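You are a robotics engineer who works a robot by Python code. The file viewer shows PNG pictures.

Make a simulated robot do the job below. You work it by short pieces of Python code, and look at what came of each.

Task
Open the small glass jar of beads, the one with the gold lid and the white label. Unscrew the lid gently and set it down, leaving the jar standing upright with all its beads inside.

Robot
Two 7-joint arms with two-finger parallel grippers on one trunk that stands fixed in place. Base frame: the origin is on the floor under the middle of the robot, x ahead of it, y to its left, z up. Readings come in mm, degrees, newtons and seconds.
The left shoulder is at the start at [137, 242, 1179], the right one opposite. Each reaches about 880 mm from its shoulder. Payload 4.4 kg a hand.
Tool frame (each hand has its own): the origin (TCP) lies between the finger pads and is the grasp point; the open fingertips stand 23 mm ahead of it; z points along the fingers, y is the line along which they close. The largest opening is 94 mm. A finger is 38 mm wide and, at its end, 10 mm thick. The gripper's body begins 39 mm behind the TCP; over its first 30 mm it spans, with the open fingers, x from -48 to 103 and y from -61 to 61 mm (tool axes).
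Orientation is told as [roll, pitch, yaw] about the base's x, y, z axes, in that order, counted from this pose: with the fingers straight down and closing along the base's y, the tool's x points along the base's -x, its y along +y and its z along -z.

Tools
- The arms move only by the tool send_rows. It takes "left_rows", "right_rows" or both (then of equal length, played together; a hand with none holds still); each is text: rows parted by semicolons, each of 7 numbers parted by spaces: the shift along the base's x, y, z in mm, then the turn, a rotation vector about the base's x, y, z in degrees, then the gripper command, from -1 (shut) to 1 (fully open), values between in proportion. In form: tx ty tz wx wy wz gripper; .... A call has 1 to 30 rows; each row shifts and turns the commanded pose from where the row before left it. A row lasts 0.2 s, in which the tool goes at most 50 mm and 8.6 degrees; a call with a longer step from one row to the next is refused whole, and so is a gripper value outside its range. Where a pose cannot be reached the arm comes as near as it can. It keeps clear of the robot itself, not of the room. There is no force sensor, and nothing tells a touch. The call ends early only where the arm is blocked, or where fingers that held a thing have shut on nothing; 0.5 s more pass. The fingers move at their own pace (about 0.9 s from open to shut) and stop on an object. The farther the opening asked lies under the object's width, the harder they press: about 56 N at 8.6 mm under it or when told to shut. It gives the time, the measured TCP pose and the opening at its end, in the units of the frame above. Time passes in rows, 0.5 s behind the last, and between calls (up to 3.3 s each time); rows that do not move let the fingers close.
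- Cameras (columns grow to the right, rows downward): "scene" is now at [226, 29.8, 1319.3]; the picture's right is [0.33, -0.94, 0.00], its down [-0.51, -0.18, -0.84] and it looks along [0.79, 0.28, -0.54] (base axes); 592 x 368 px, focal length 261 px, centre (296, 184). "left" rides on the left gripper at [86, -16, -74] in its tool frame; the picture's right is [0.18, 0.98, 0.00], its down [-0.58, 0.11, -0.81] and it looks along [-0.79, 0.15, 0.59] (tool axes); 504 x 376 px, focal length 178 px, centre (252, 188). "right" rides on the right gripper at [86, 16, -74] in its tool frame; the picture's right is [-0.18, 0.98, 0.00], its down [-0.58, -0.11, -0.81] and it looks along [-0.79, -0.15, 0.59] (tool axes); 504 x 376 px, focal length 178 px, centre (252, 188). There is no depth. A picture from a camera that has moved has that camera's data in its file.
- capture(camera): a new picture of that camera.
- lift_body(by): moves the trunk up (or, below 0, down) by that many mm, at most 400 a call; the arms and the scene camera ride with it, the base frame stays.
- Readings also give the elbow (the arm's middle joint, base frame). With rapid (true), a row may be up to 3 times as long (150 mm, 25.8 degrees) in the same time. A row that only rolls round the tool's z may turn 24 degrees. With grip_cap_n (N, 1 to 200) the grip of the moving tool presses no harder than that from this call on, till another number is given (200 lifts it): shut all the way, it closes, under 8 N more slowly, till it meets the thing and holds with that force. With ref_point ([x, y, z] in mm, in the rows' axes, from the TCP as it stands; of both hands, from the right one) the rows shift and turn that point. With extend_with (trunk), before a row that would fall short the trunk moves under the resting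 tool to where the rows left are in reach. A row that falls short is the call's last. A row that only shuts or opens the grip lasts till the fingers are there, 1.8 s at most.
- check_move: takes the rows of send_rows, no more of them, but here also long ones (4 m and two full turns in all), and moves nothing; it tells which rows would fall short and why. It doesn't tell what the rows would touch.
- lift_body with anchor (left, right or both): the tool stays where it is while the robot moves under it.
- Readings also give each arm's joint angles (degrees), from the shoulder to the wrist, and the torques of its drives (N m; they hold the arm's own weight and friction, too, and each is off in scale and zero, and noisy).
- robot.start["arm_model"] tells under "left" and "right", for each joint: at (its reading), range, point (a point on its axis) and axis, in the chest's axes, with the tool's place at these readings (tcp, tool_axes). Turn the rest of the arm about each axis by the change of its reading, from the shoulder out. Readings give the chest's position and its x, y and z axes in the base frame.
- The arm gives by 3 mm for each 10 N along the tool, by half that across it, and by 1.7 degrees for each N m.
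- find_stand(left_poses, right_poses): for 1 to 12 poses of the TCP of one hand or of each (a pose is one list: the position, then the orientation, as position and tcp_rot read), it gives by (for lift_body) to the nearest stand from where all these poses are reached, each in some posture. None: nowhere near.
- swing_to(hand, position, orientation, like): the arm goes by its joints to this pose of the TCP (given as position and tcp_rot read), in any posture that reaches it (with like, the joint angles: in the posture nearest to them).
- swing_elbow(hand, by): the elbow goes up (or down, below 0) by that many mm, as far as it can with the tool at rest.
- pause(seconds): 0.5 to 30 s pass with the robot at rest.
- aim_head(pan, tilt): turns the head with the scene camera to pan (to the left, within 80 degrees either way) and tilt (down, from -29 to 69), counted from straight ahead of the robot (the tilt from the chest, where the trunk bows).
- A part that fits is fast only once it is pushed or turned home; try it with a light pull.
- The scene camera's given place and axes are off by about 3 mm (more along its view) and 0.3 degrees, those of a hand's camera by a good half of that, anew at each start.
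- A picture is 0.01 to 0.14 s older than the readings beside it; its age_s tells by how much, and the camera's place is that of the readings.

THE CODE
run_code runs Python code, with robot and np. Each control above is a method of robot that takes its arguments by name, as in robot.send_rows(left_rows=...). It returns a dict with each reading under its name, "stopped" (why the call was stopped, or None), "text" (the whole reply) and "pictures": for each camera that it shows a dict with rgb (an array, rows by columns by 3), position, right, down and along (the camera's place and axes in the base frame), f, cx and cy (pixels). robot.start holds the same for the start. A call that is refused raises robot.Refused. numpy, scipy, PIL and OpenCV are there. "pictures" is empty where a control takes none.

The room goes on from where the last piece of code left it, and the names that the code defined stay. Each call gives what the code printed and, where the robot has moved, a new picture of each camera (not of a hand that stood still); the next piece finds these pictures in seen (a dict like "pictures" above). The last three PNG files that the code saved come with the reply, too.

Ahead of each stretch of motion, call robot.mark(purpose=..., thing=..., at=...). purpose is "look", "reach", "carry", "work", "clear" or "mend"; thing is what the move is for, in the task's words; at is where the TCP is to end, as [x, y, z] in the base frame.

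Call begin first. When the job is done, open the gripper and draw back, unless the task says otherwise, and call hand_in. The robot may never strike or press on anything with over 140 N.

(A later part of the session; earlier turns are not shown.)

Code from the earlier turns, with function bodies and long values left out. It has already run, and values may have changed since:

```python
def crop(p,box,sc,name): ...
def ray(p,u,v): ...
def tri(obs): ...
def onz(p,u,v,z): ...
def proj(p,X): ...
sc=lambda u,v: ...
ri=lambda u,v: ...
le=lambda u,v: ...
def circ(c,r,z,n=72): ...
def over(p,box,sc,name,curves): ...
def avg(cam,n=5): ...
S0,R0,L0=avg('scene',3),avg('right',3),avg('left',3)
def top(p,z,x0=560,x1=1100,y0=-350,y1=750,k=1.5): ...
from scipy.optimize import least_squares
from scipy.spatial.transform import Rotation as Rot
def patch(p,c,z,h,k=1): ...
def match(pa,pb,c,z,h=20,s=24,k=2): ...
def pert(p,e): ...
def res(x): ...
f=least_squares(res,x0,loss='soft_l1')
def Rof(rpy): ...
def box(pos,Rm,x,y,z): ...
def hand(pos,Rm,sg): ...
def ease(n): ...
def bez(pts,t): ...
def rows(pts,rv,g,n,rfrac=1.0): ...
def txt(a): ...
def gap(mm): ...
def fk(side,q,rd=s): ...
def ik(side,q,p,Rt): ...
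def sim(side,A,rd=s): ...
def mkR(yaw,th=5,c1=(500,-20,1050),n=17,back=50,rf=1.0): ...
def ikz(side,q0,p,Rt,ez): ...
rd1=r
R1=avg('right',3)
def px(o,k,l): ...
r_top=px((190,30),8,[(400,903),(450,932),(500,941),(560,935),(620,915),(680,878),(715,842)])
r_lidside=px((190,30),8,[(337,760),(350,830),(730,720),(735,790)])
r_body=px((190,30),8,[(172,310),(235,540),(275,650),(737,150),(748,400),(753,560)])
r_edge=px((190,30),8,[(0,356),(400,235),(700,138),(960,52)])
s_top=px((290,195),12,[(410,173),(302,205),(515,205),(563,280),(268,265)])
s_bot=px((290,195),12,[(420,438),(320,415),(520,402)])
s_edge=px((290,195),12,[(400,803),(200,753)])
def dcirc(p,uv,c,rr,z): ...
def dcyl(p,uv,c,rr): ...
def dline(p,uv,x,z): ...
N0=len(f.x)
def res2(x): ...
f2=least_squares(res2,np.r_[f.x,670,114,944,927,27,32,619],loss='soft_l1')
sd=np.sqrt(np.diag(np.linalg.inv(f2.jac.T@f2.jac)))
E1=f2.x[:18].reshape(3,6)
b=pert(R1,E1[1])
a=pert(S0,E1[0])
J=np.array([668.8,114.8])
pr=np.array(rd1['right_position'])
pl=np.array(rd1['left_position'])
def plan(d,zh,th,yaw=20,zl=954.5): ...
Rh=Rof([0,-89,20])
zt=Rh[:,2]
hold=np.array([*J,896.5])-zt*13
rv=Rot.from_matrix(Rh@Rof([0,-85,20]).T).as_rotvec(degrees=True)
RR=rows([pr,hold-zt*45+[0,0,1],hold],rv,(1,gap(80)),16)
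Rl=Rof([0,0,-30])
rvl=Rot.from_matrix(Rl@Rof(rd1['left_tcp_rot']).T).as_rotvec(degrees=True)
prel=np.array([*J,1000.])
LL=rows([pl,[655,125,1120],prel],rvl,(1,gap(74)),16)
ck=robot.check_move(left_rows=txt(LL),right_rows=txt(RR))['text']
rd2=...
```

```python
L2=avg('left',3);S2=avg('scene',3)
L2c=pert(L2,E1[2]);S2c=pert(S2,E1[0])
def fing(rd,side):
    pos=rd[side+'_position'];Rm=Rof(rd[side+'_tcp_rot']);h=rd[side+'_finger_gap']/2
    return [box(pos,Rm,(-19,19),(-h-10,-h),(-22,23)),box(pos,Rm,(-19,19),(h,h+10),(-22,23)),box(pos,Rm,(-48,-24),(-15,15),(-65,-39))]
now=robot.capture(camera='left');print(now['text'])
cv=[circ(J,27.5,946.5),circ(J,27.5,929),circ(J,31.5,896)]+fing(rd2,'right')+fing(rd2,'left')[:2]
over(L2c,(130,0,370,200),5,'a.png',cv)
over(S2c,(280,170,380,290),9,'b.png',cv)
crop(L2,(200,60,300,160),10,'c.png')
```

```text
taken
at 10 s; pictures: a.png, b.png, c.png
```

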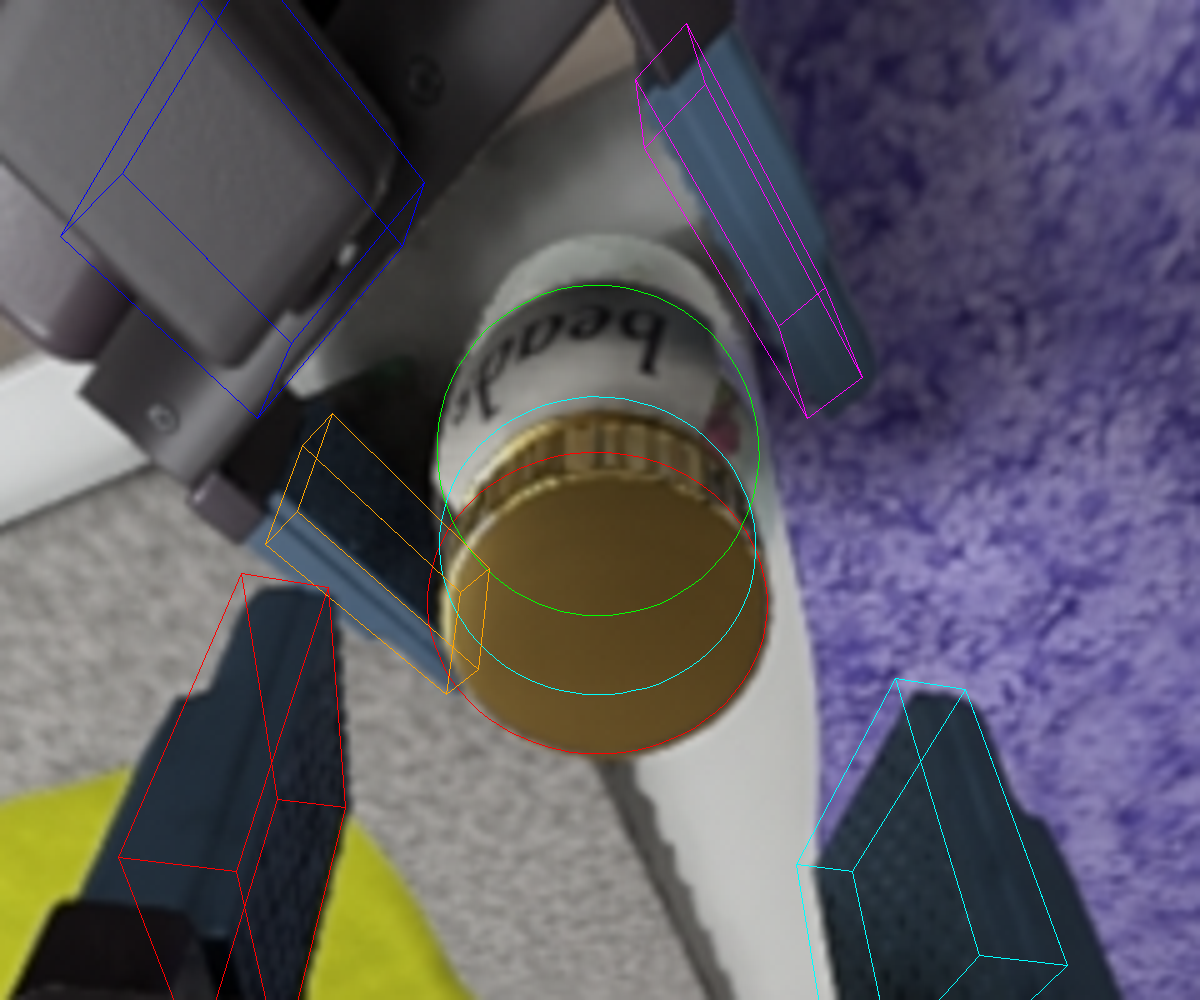

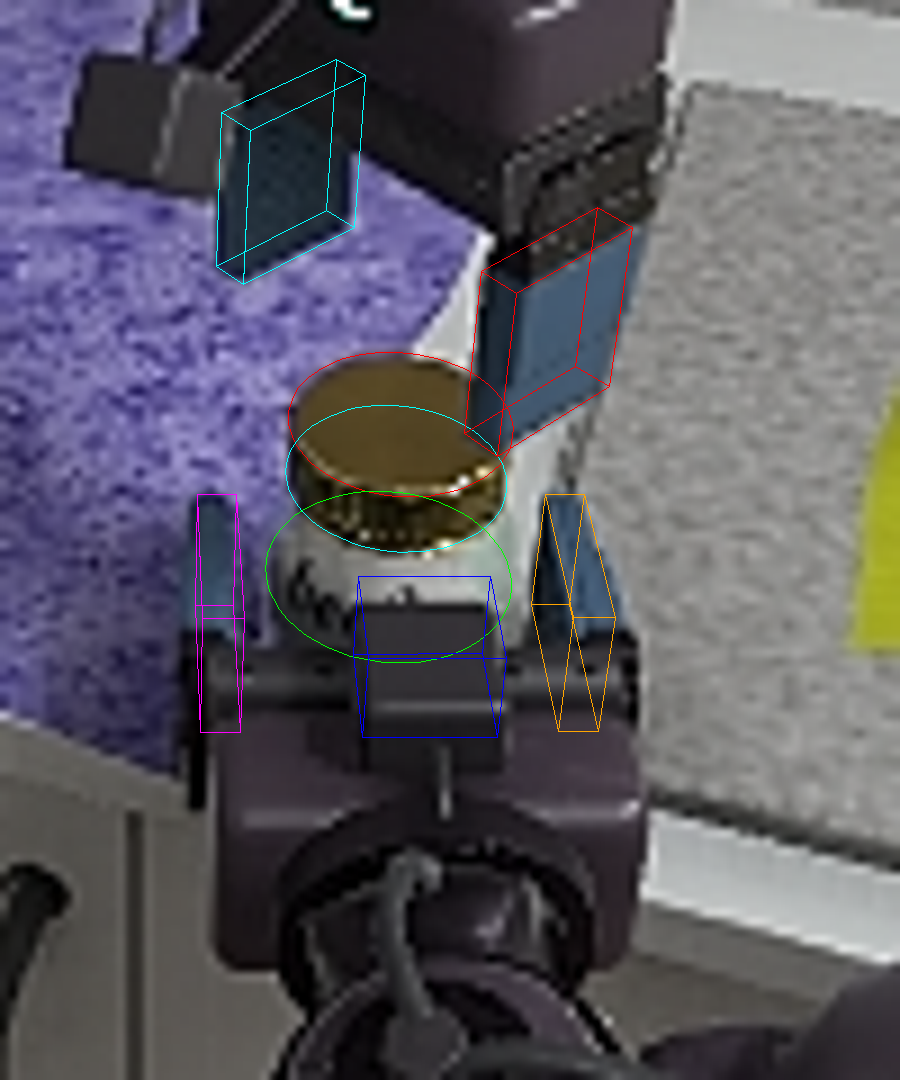

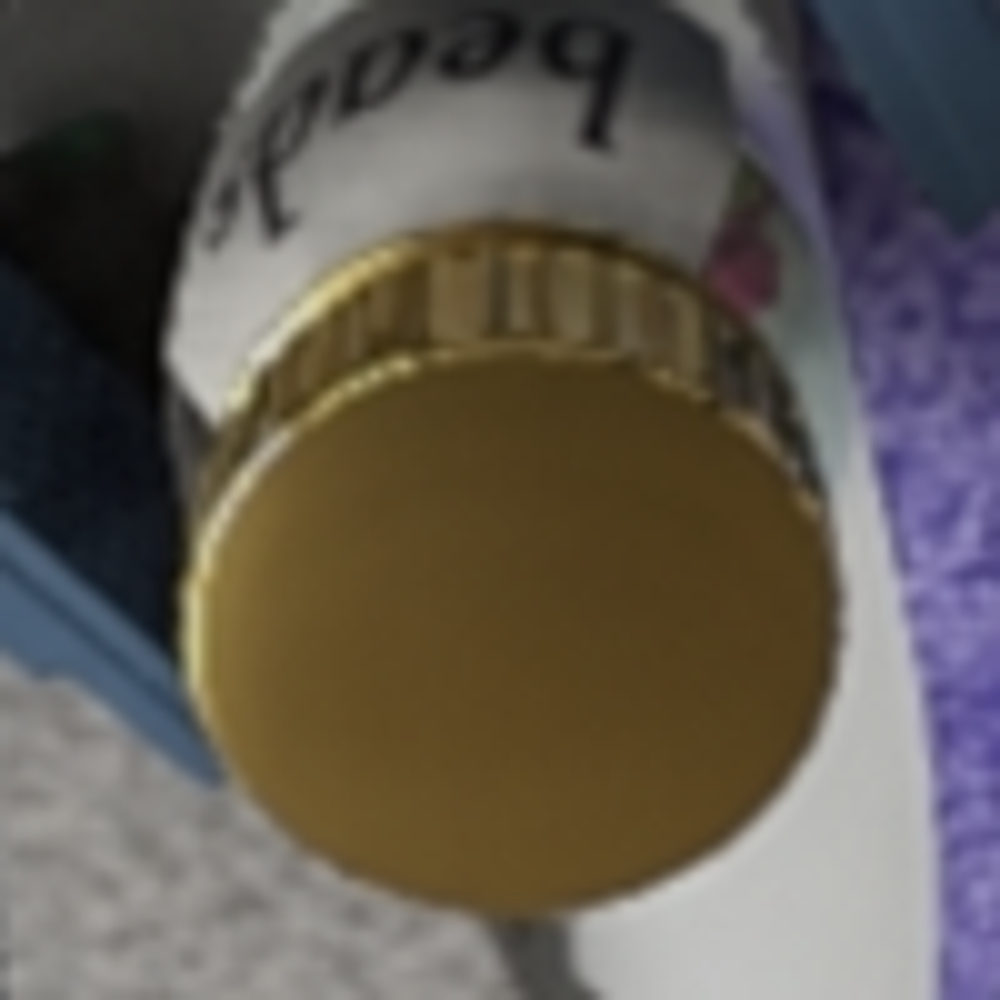

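```python
l_top=px((200,60),10,[(520,921),(380,890),(270,828),(200,720),(183,620),(660,888),(760,810),(825,700),(843,610),(520,345),(350,380),(700,395)])
l_bot=px((200,60),10,[(500,218),(380,245),(640,240),(730,295),(290,315)])
def res3(x):
    cx,cy,zt_,zb,rl,rb,xe=x[N0:N0+7];c=np.array([cx,cy]);b=pert(L2,x[12:18])
    return np.concatenate([res2(x),dcirc(b,l_top,c,rl-.7,zt_-.7)/.4,dcirc(b,l_bot,c,rl,zb+1)/.5])
f3=least_squares(res3,f2.x,loss='soft_l1');sd=np.sqrt(np.diag(np.linalg.inv(f3.jac.T@f3.jac)))
print(f3.cost,f3.x[:18].reshape(3,6),f3.x[18],sd[18],f3.x[N0:],sd[N0:]);E2=f3.x[:18].reshape(3,6)
c=f3.x[N0:N0+2]
print(Rof(rd2['right_tcp_rot']).T@(np.array([*c,897])-rd2['right_position']))
```

```text
21.209514318578314 [[ 3.61  0.   -0.46 -0.07  0.18 -0.13]
 [-0.09 -0.04 -1.78 -0.07  0.3  -0.15]
 [-0.51 -0.95  1.2  -0.07  0.01  0.06]] 862.0476877905878 1.1797776844556602 [669.87 114.86 947.34 927.83  27.45  31.67 619.17] [0.82 0.94 1.22 1.42 0.26 0.35 1.62]
[-0.09 -0.01 16.44]
at 10 s; pictures: none, as the robot has not moved
```

```python
J=np.array([670.0,115.0])
pl=np.array(rd2['left_position']);gl=np.array([*J,955.])
rvl=Rot.from_matrix(Rl@Rof(rd2['left_tcp_rot']).T).as_rotvec(degrees=True)
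LL=rows([pl,gl],rvl,gap(74),8)
RR=np.zeros((8,7));RR[:3,:3]=zt*1.0;RR[:3,6]=gap(80);RR[3:,6]=-1
robot.mark(purpose='reach',thing='gold lid of the jar of beads',at=[float(v) for v in gl])
r=robot.send_rows(left_rows=txt(LL),right_rows=txt(RR),grip_cap_n=40);print(r['text']);rd3=r
```

```text
time: 11.6
left_position: [670.4, 115.5, 956.2]
left_tcp_rot: [-0.3, 0.0, -30.0]
left_finger_gap: 73.1
left_joint angles: [83.1, 47.2, -64.0, 91.9, -99.9, 90.3, -149.3]
left_joint torques: [27.93, 7.32, 10.44, 2.52, 0.0, 0.04, -0.06]
left_elbow: [475.0, 403.5, 1119.1]
right_position: [658.2, 111.2, 896.9]
right_tcp_rot: [2.6, -89.2, 17.3]
right_finger_gap: 62.4
right_joint angles: [74.2, 22.7, -84.7, 91.1, -34.0, -68.5, 105.0]
right_joint torques: [23.78, 0.66, 9.4, 6.44, -0.8, -0.06, -0.42]
right_elbow: [466.0, -271.2, 997.6]
left joints allow a turn about the tool's z of: [20.0, -330.0]
right joints allow a turn about the tool's z of: [110.0, -180.0]
trunk travel left (down, up): [-186.0, 202.0]
chest position: [97.4, -0.4, 1178.2]
chest axes: [[0.9667, 0.0, -0.2558], [0.0, 1.0, 0.0], [0.2558, 0.0, 0.9667]]
head pan, tilt: [19.6, 32.6]
at 12 s; pictures: scene, right, left
```

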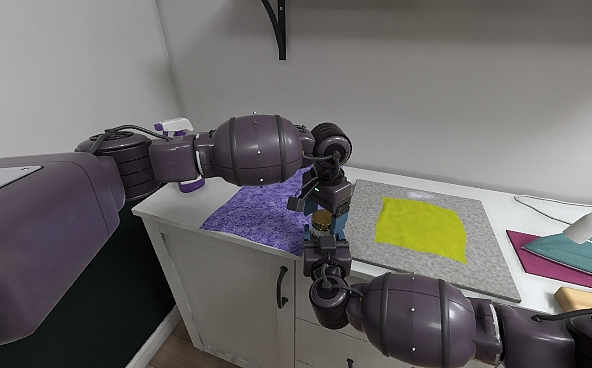

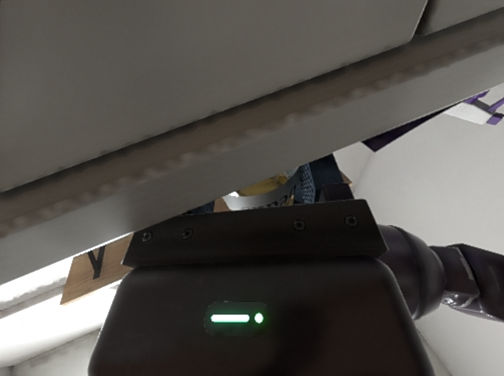

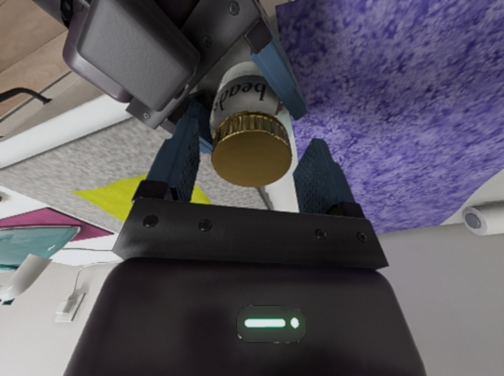

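```python
L3=avg('left',3);S3=avg('scene',3)
L3c=pert(L3,E2[2]);S3c=pert(S3,E2[0])
cv=[circ(J,26.8,946.5),circ(J,27.5,929),circ(J,31.5,896)]+fing(rd3,'right')+fing(rd3,'left')[:2]
over(L3c,(130,20,370,220),5,'a.png',cv)
over(S3c,(280,170,380,290),9,'b.png',cv)
crop(L3,(200,95,300,195),10,'c.png')
```

```text
at 12 s; pictures: a.png, b.png, c.png
```

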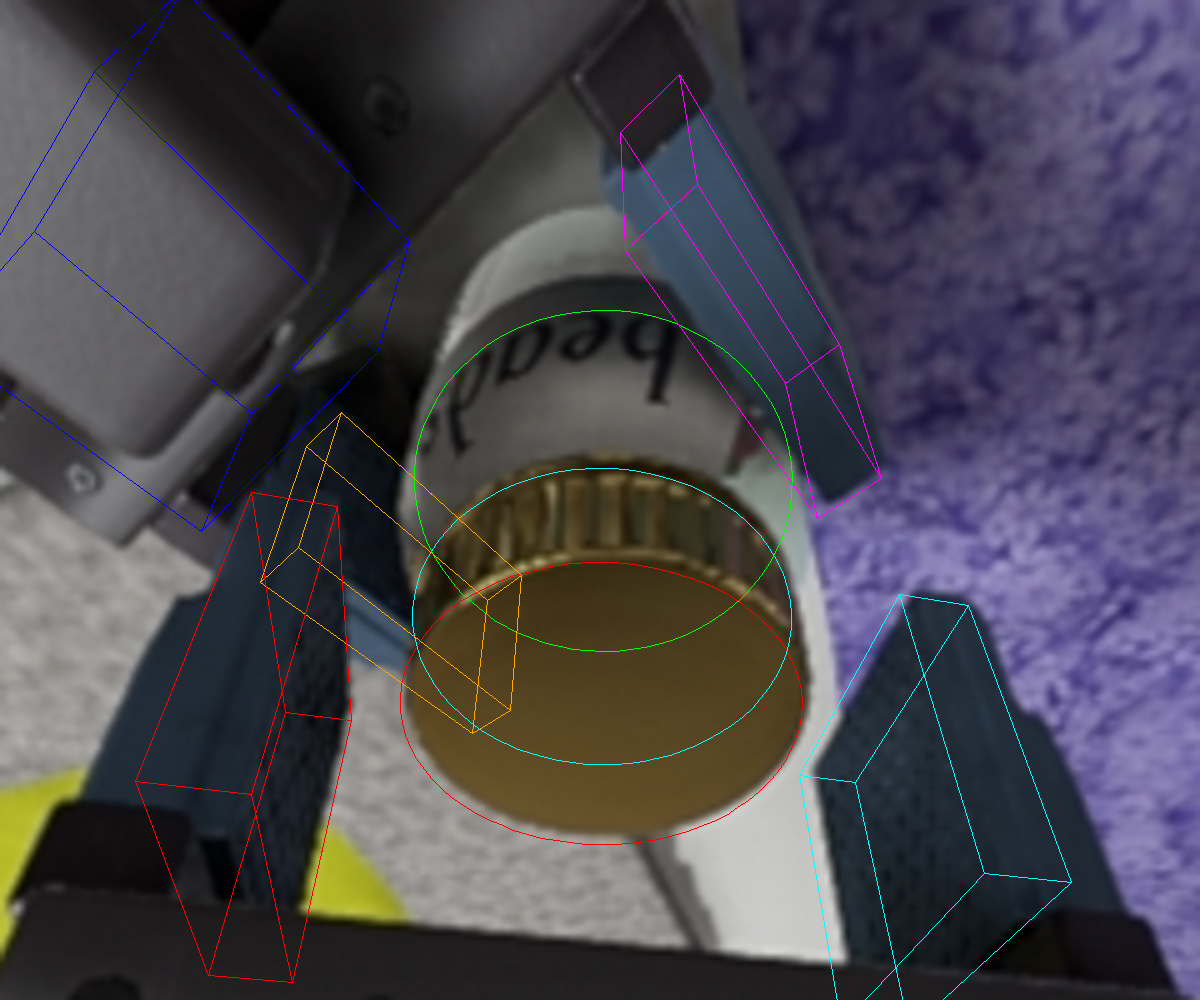

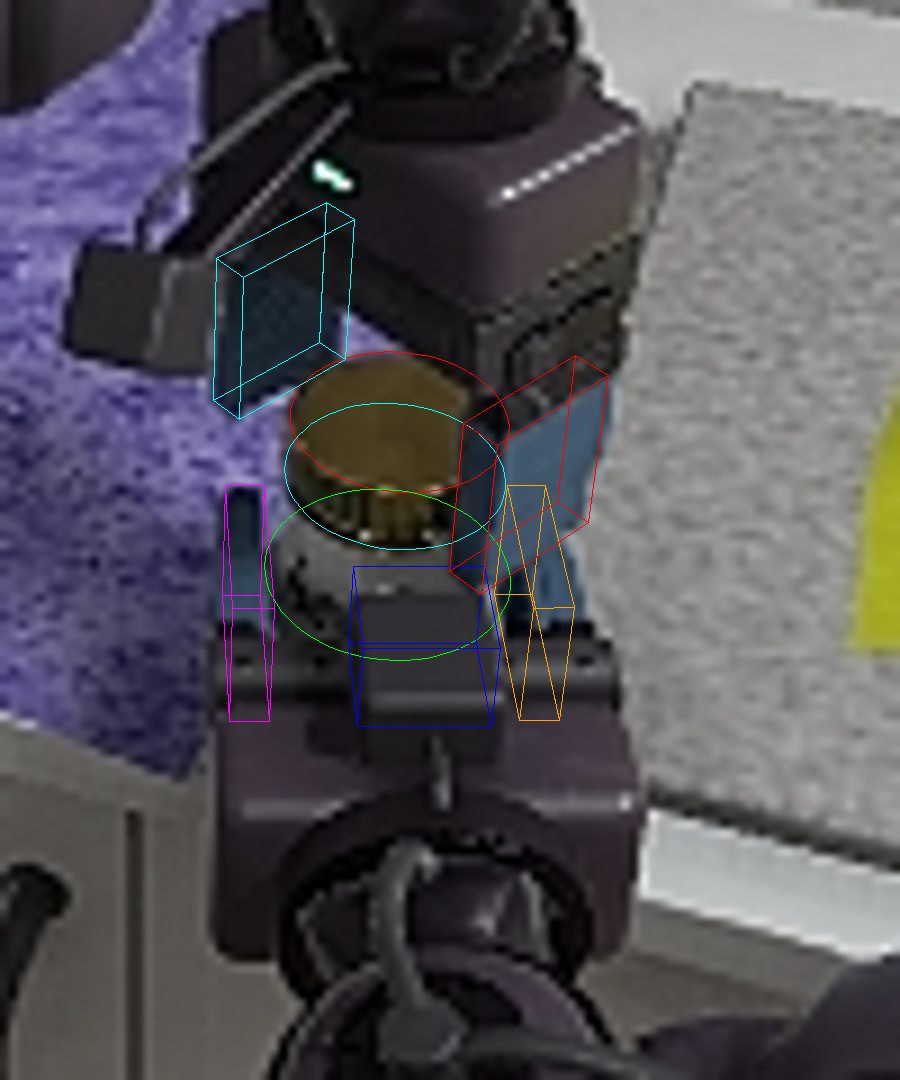

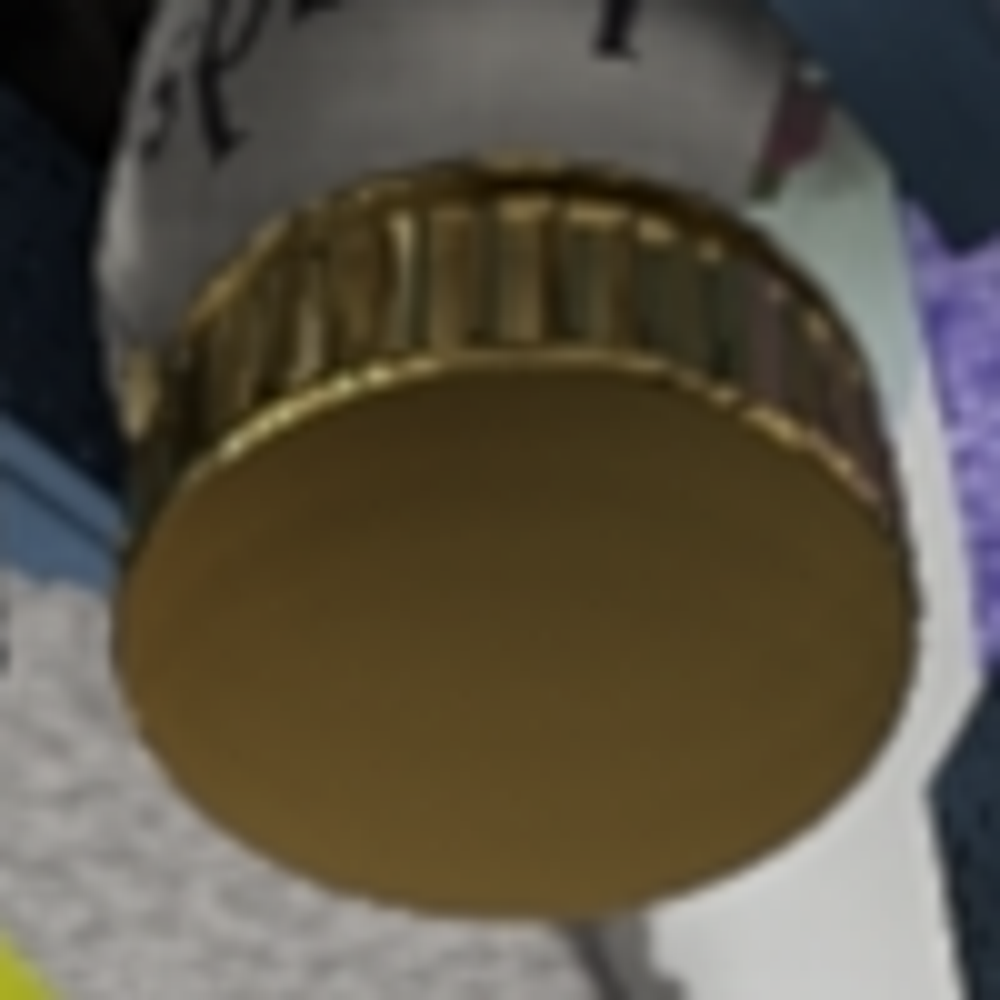

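```python
robot.mark(purpose='work',thing='gold lid of the jar of beads',at=[670.,115.,955.])
steps=[3,5,7,9,11,12,12,12,11,8]
A=[[-.3,0,-1.5,0,0,0,gap(74)],[0,0,0,0,0,0,-1]]+[[0,0,a*3/360,0,0,a,-1] for a in steps]
r=robot.send_rows(left_rows=txt(A),grip_cap_n=35);print(r['text']);rd4=r
```

```text
time: 15.4
left_position: [669.6, 116.0, 954.4]
left_tcp_rot: [0.1, 0.0, 59.9]
left_finger_gap: 53.1
left_joint angles: [79.9, 45.5, -59.4, 91.4, -103.0, 93.7, -60.2]
left_joint torques: [27.11, 6.25, 10.46, 3.74, 0.62, 0.09, 0.02]
left_elbow: [471.8, 398.0, 1100.0]
right_position: [657.2, 110.3, 897.4]
right_tcp_rot: [-8.7, -89.4, 28.9]
right_finger_gap: 61.4
right_joint angles: [74.5, 22.8, -85.6, 91.2, -34.2, -68.6, 105.7]
right_joint torques: [24.44, 1.98, 9.47, 5.94, -0.36, -0.14, -0.26]
right_elbow: [466.6, -274.7, 1001.3]
left joints allow a turn about the tool's z of: [110.0, -240.0]
trunk travel left (down, up): [-186.0, 202.0]
chest position: [96.9, -0.5, 1179.0]
chest axes: [[0.9673, 0.0001, -0.2535], [0.0, 1.0, 0.0001], [0.2535, -0.0001, 0.9673]]
head pan, tilt: [19.6, 32.6]
at 15 s; pictures: scene, right, left
```

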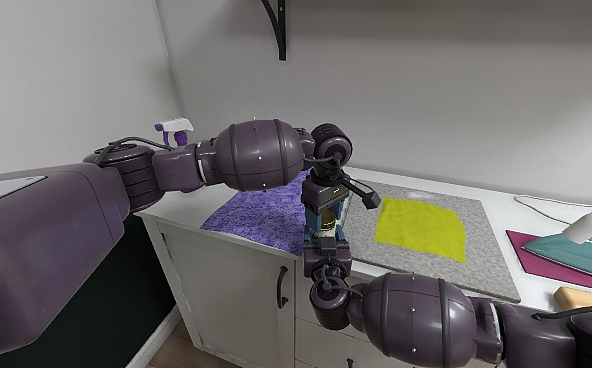

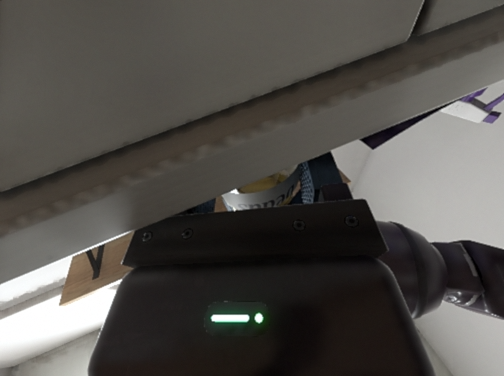

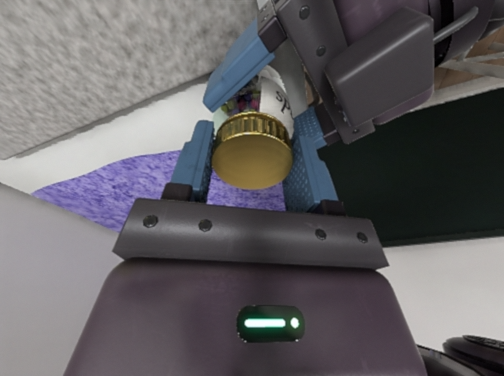

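```python
L4=avg('left',3)
crop(L4,(200,95,300,195),10,'c.png')
crop(L4,(160,20,360,220),5,'a.png')
```

```text
at 15 s; pictures: c.png, a.png
```

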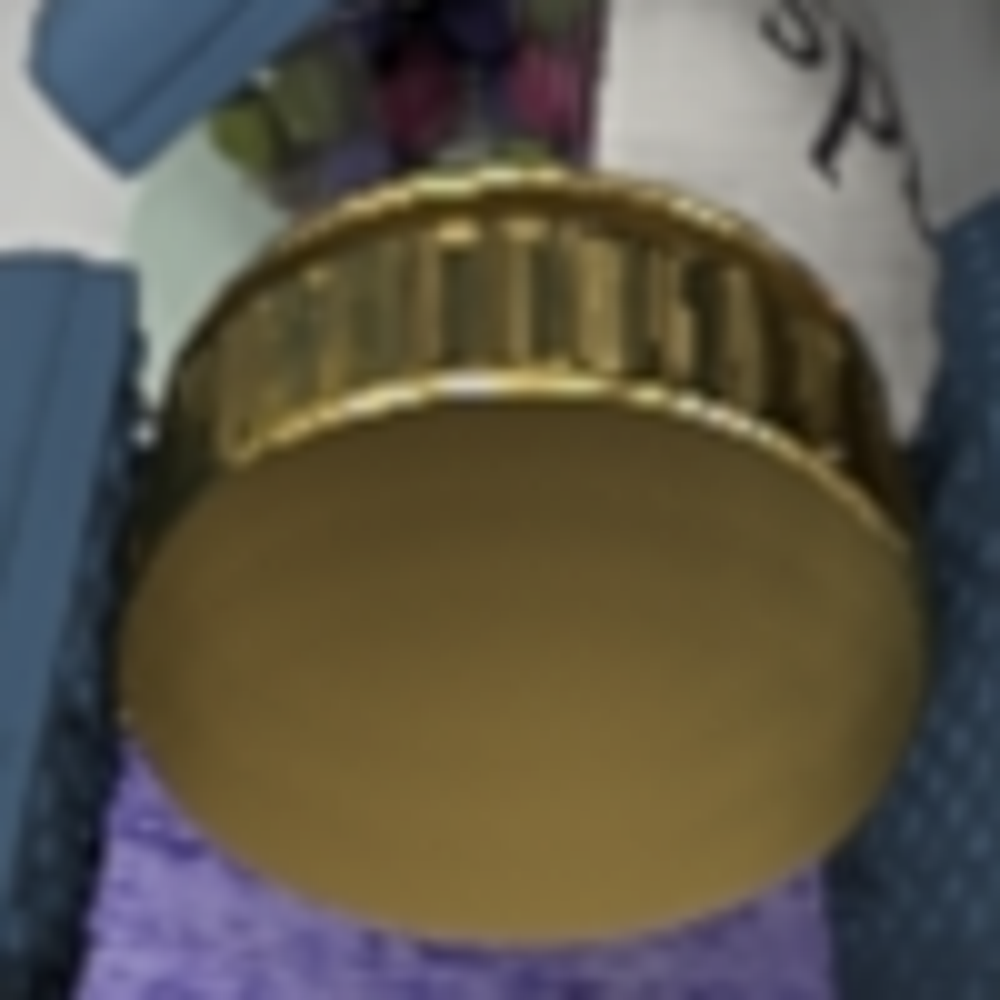

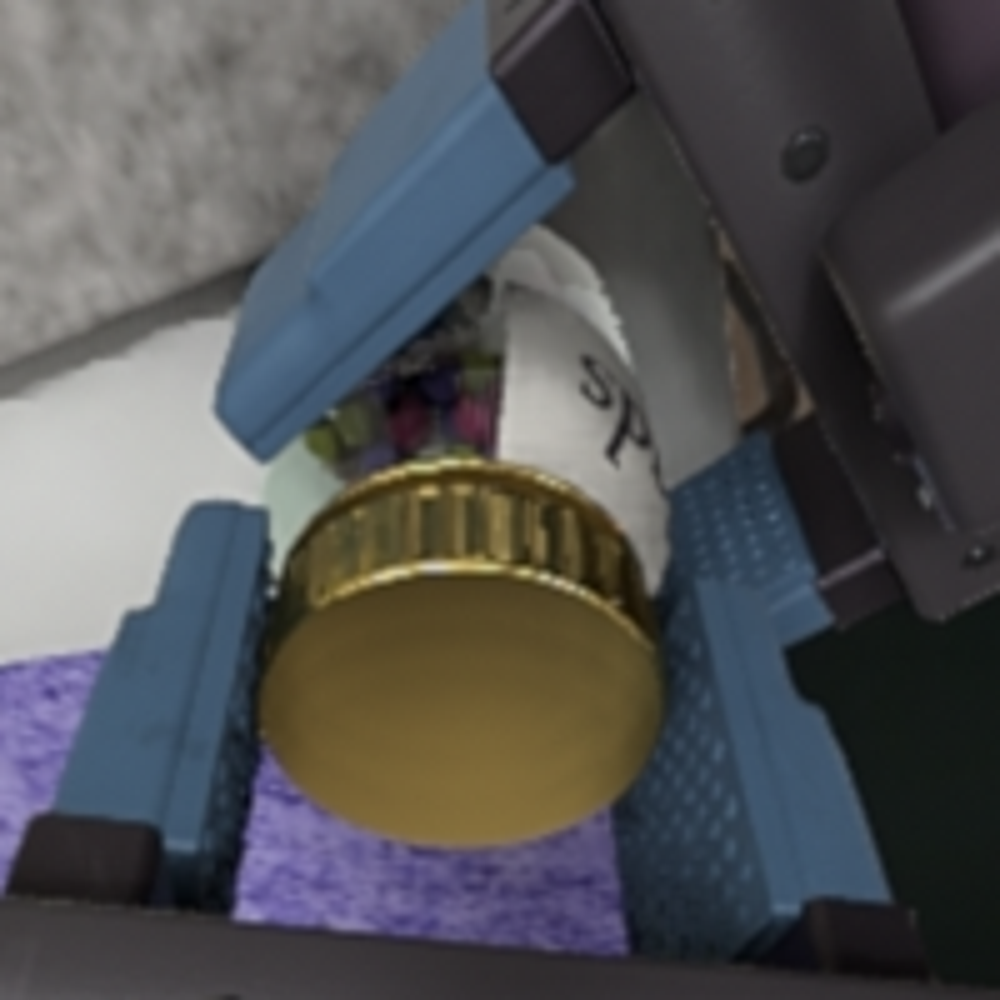

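```python
steps=[6,11,15]+[17]*9+[16,13,8,4];print(sum(steps))
A=[[0,0,a*3.5/360,0,0,a,-1] for a in steps]
ck=robot.check_move(left_rows=txt(A))['text'];print(ck)
if 'every row' in ck:
    robot.mark(purpose='work',thing='gold lid of the jar of beads',at=[670.,115.,957.])
    r=robot.send_rows(left_rows=txt(A));print(r['text']);rd5=r
    L5=avg('left',3);crop(L5,(160,20,360,220),5,'a.png');crop(avg('scene',3),(280,170,380,290),9,'b.png')
```

```text
226
every row is in reach
time: 19.1
left_position: [670.3, 115.6, 957.5]
left_tcp_rot: [-0.2, -0.1, -73.5]
left_finger_gap: 53.1
left_joint angles: [74.0, 41.4, -48.6, 91.5, -109.8, 101.4, 164.2]
left_joint torques: [26.97, 6.32, 9.61, 4.44, 0.58, 0.35, -0.02]
left_elbow: [463.9, 390.6, 1062.3]
right_position: [657.6, 110.3, 897.5]
right_tcp_rot: [4.0, -89.1, 16.1]
right_finger_gap: 61.4
right_joint angles: [74.7, 22.9, -85.3, 91.5, -33.7, -68.7, 105.4]
right_joint torques: [24.55, 1.12, 9.68, 4.98, -0.42, -0.28, -0.23]
right_elbow: [467.1, -273.1, 1004.0]
left joints allow a turn about the tool's z of: [340.0, -10.0]
trunk travel left (down, up): [-186.0, 202.0]
chest position: [97.6, -0.4, 1178.0]
chest axes: [[0.9666, 0.0, -0.2564], [0.0, 1.0, 0.0], [0.2564, 0.0, 0.9666]]
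head pan, tilt: [19.6, 32.6]
at 19 s; pictures: scene, right, left, a.png, b.png
```

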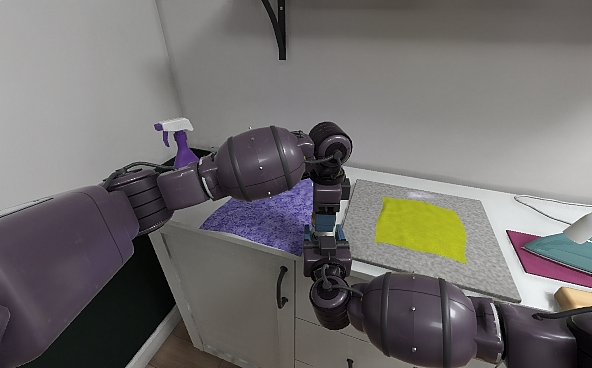

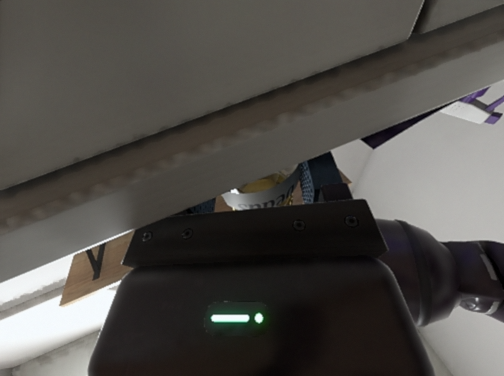

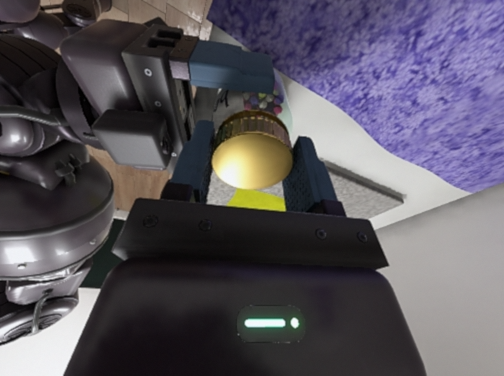

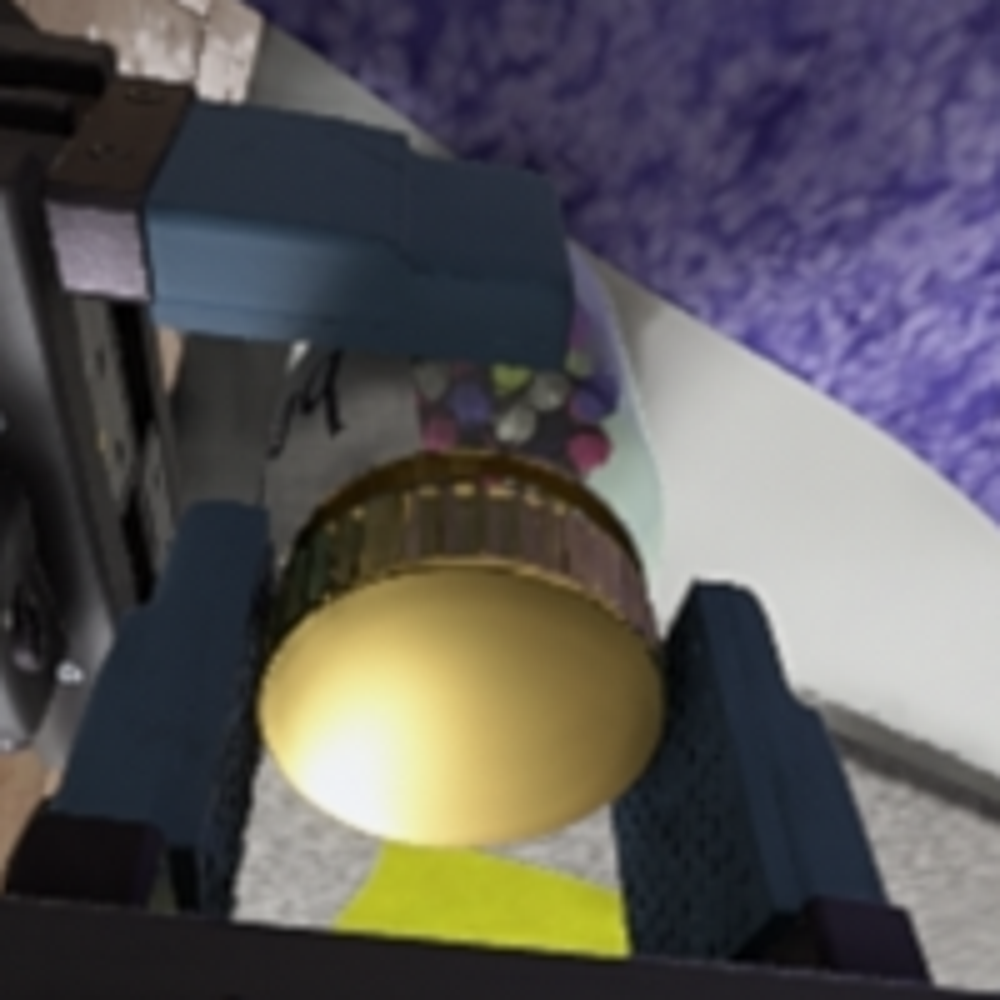

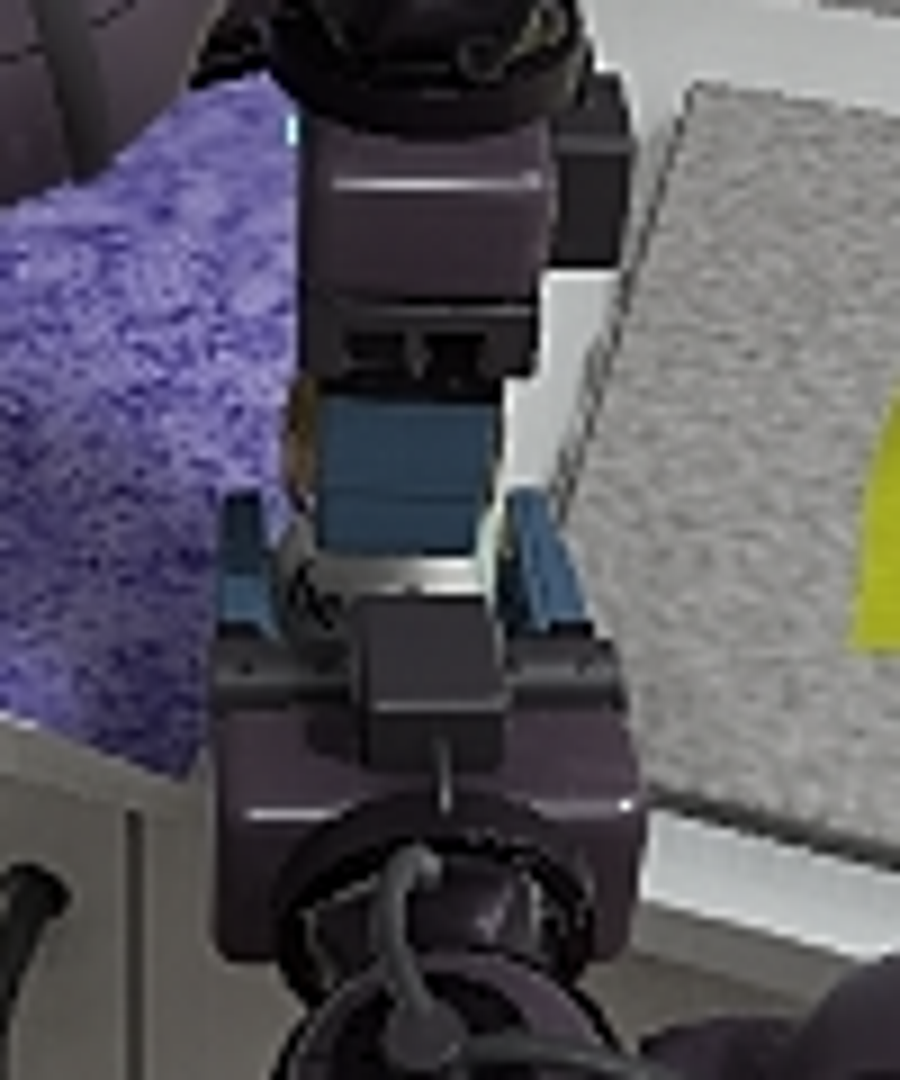

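```python
robot.mark(purpose='work',thing='gold lid of the jar of beads',at=[670.,115.,962.5])
r=robot.send_rows(left_rows=txt([[0,0,1.5,0,0,0,-1],[0,0,2,0,0,0,-1],[0,0,1.5,0,0,0,-1]]));print(r['text']);rd6=r
L6=avg('left',3);crop(L6,(160,20,360,220),5,'a.png');crop(avg('scene',3),(280,170,380,290),9,'b.png')
print(L5['position'],L6['position'])
```

```text
time: 20.1
left_position: [670.5, 116.0, 962.1]
left_tcp_rot: [-0.3, -0.3, -73.8]
left_finger_gap: 54.9
left_joint angles: [74.3, 41.5, -48.4, 91.5, -109.3, 101.8, 164.0]
left_joint torques: [28.15, 6.94, 9.46, 3.76, 0.23, 0.04, -0.02]
left_elbow: [463.2, 389.5, 1064.5]
right_position: [658.4, 110.2, 897.3]
right_tcp_rot: [7.3, -88.9, 12.8]
right_finger_gap: 61.4
right_joint angles: [74.7, 22.9, -85.2, 91.5, -33.4, -68.6, 105.4]
right_joint torques: [24.92, 1.71, 9.32, 6.12, -0.63, -0.13, -0.43]
right_elbow: [467.1, -273.1, 1004.0]
left joints allow a turn about the tool's z of: [340.0, -10.0]
trunk travel left (down, up): [-186.0, 202.0]
chest position: [97.4, -0.4, 1178.1]
chest axes: [[0.9666, 0.0, -0.2561], [0.0, 1.0, 0.0], [0.2561, 0.0, 0.9666]]
head pan, tilt: [19.6, 32.6]
[ 630.6  194.4 1031.4] [ 631.2  195.2 1036.6]
at 21 s; pictures: scene, left, a.png, b.png
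```

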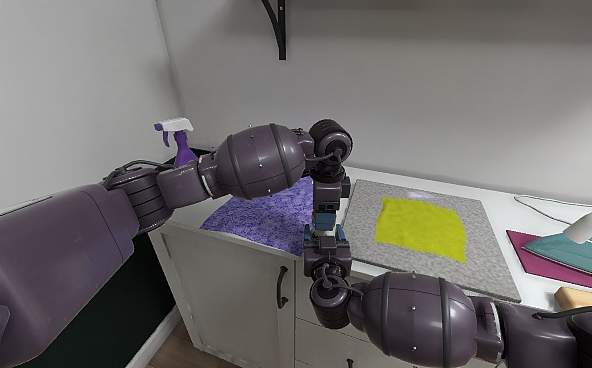

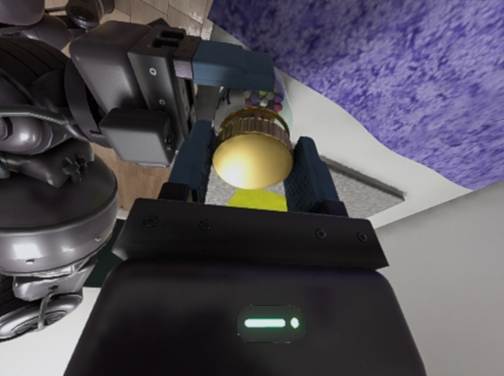

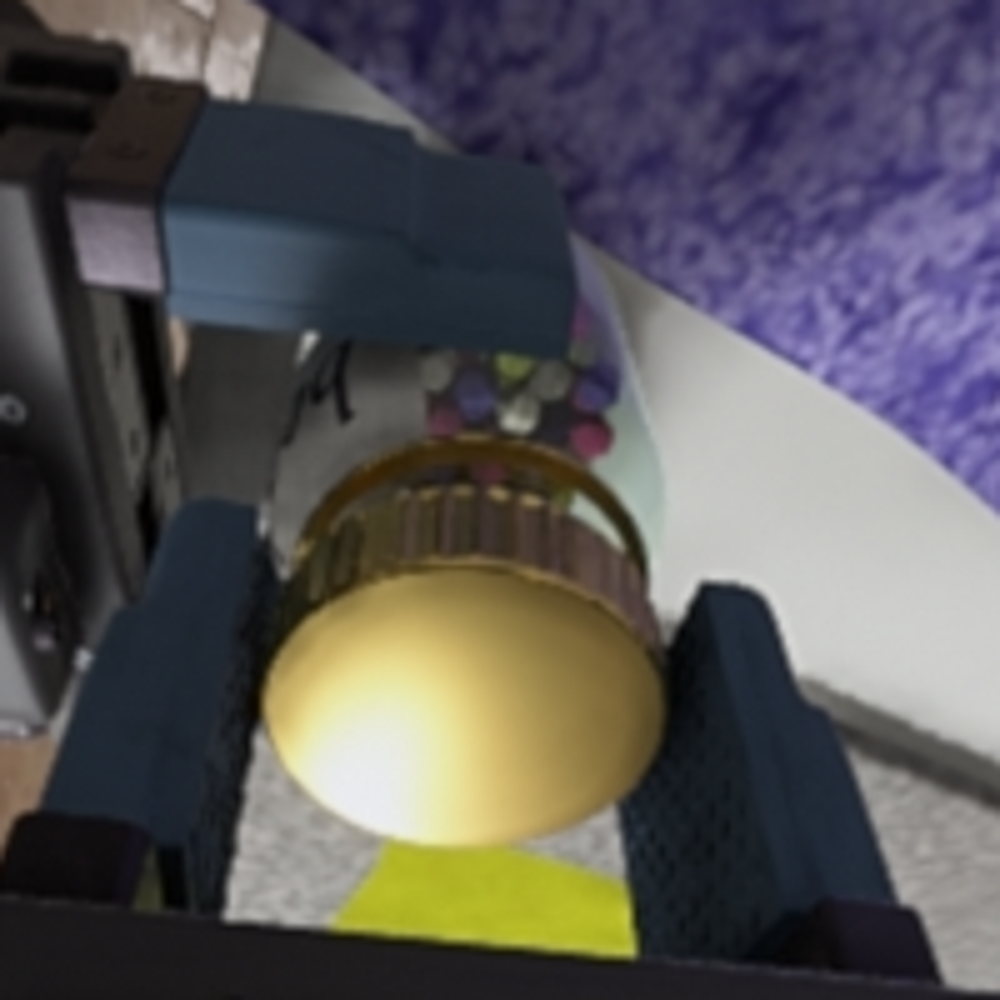

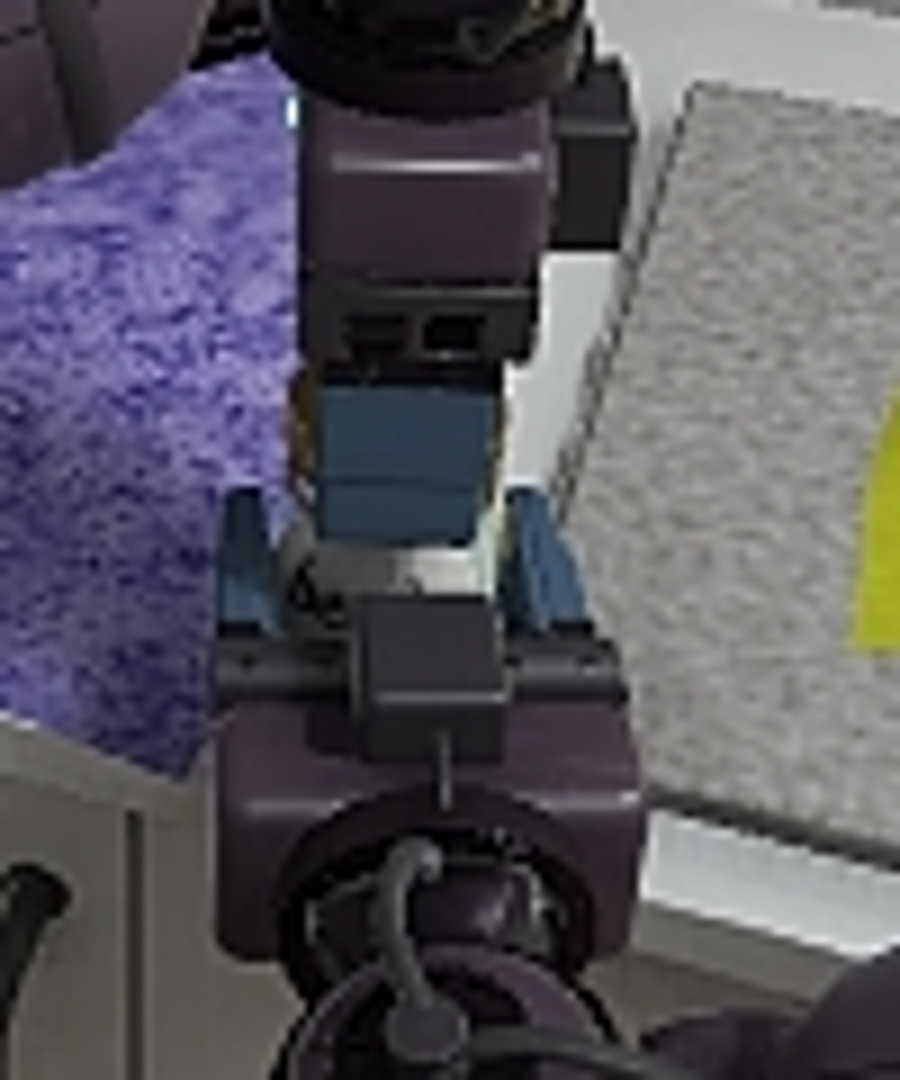

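```python
pl=np.array(rd6['left_position']);Rm=Rof(rd6['left_tcp_rot'])
b=pert(L6,E2[2])
t_=px((160,20),5,[(470,846),(330,800),(262,700),(600,800),(666,712),(470,562)]);b_=px((160,20),5,[(470,485),(400,492),(560,503)])
g=least_squares(lambda x:np.r_[dcirc(b,t_,x[:2],26.8,x[2]-.7),dcirc(b,b_,x[:2],27.3,x[3])],[670,115,953,939])
print('lid',g.x,'tips',pl[2]-23)
spot=np.array([672.,480.,860+23+14])
rv=Rot.from_matrix(Rof([0,0,-73.8])@Rm.T).as_rotvec(degrees=True)
A=rows([pl,pl+[0,0,45],pl+[0,0,70],[*spot[:2],1000],[*spot[:2],950],spot],rv,-1,22)
print(np.linalg.norm(A[:,:3],axis=1).max());print((pl+np.cumsum(A[:,:3],0))[:8])
ck=robot.check_move(left_rows=txt(A))['text'];print(ck)
if 'every row' in ck and np.linalg.norm(A[:,:3],axis=1).max()<50:
    robot.mark(purpose='carry',thing='gold lid',at=[672.,480.,883.])
    r=robot.send_rows(left_rows=txt(A));print(r['text']);rd7=r
```

```text
lid [671.14 115.21 951.93 937.15] tips 939.1
46.49183563271047
[[ 670.5   116.    963.45]
 [ 670.5   116.04  967.23]
 [ 670.5   116.44  972.95]
 [ 670.51  118.11  979.97]
 [ 670.53  122.73  987.49]
 [ 670.57  132.53  994.66]
 [ 670.64  149.69 1000.58]
 [ 670.75  175.61 1004.45]]
every row is in reach
time: 25.4
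left_position: [671.0, 478.6, 896.8]
left_tcp_rot: [0.0, 0.2, -74.1]
left_finger_gap: 52.8
left_joint angles: [54.2, 69.3, -39.3, 78.7, -103.3, 86.2, 123.0]
left_joint torques: [21.57, 16.05, 9.88, 2.64, -0.14, -0.1, 0.0]
left_elbow: [334.3, 549.8, 1091.1]
right_position: [658.7, 110.4, 897.3]
right_tcp_rot: [6.3, -88.9, 13.8]
right_finger_gap: 61.4
right_joint angles: [74.7, 22.9, -85.2, 91.4, -33.4, -68.5, 105.4]
right_joint torques: [23.99, 1.44, 8.89, 6.68, -0.72, -0.17, -0.24]
right_elbow: [467.1, -273.1, 1004.0]
left joints allow a turn about the tool's z of: [290.0, -50.0]
trunk travel left (down, up): [-186.0, 202.0]
chest position: [97.5, -0.4, 1178.0]
chest axes: [[0.9666, 0.0, -0.2563], [0.0, 1.0, 0.0], [0.2563, 0.0, 0.9666]]
head pan, tilt: [19.6, 32.6]
at 25 s; pictures: scene, left
```

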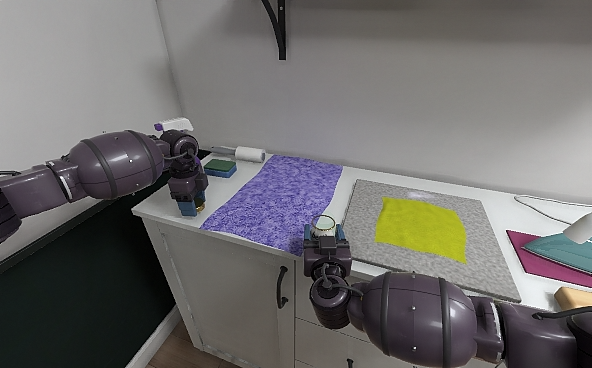

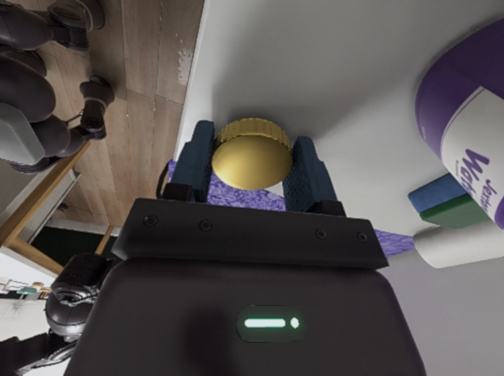

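```python
L7=avg('left',3);b=pert(L7,E2[2])
over(b,(140,0,380,240),4,'a.png',[np.array([[619.2,380,860],[619.2,540,860]]),np.array([[619.2,380,855],[619.2,540,855]]),circ([671.5,478],27.3,871.8)])
crop(avg('scene',3),(290,195,360,265),12,'b.png')
for c in ((700,400),(680,370),(720,380)):
    x,m=match(pert(S0,E2[0]),pert(L3,E2[2]),(c[0],c[1]-160),862,h=20,s=8);print(x[:2]-(c[0],c[1]-160),m)
```

```text
[0.5 1. ] 0.8812941312789917
[0.  0.5] 0.7475089430809021
[0.  0.5] 0.6122543215751648
at 25 s; pictures: a.png, b.png
```

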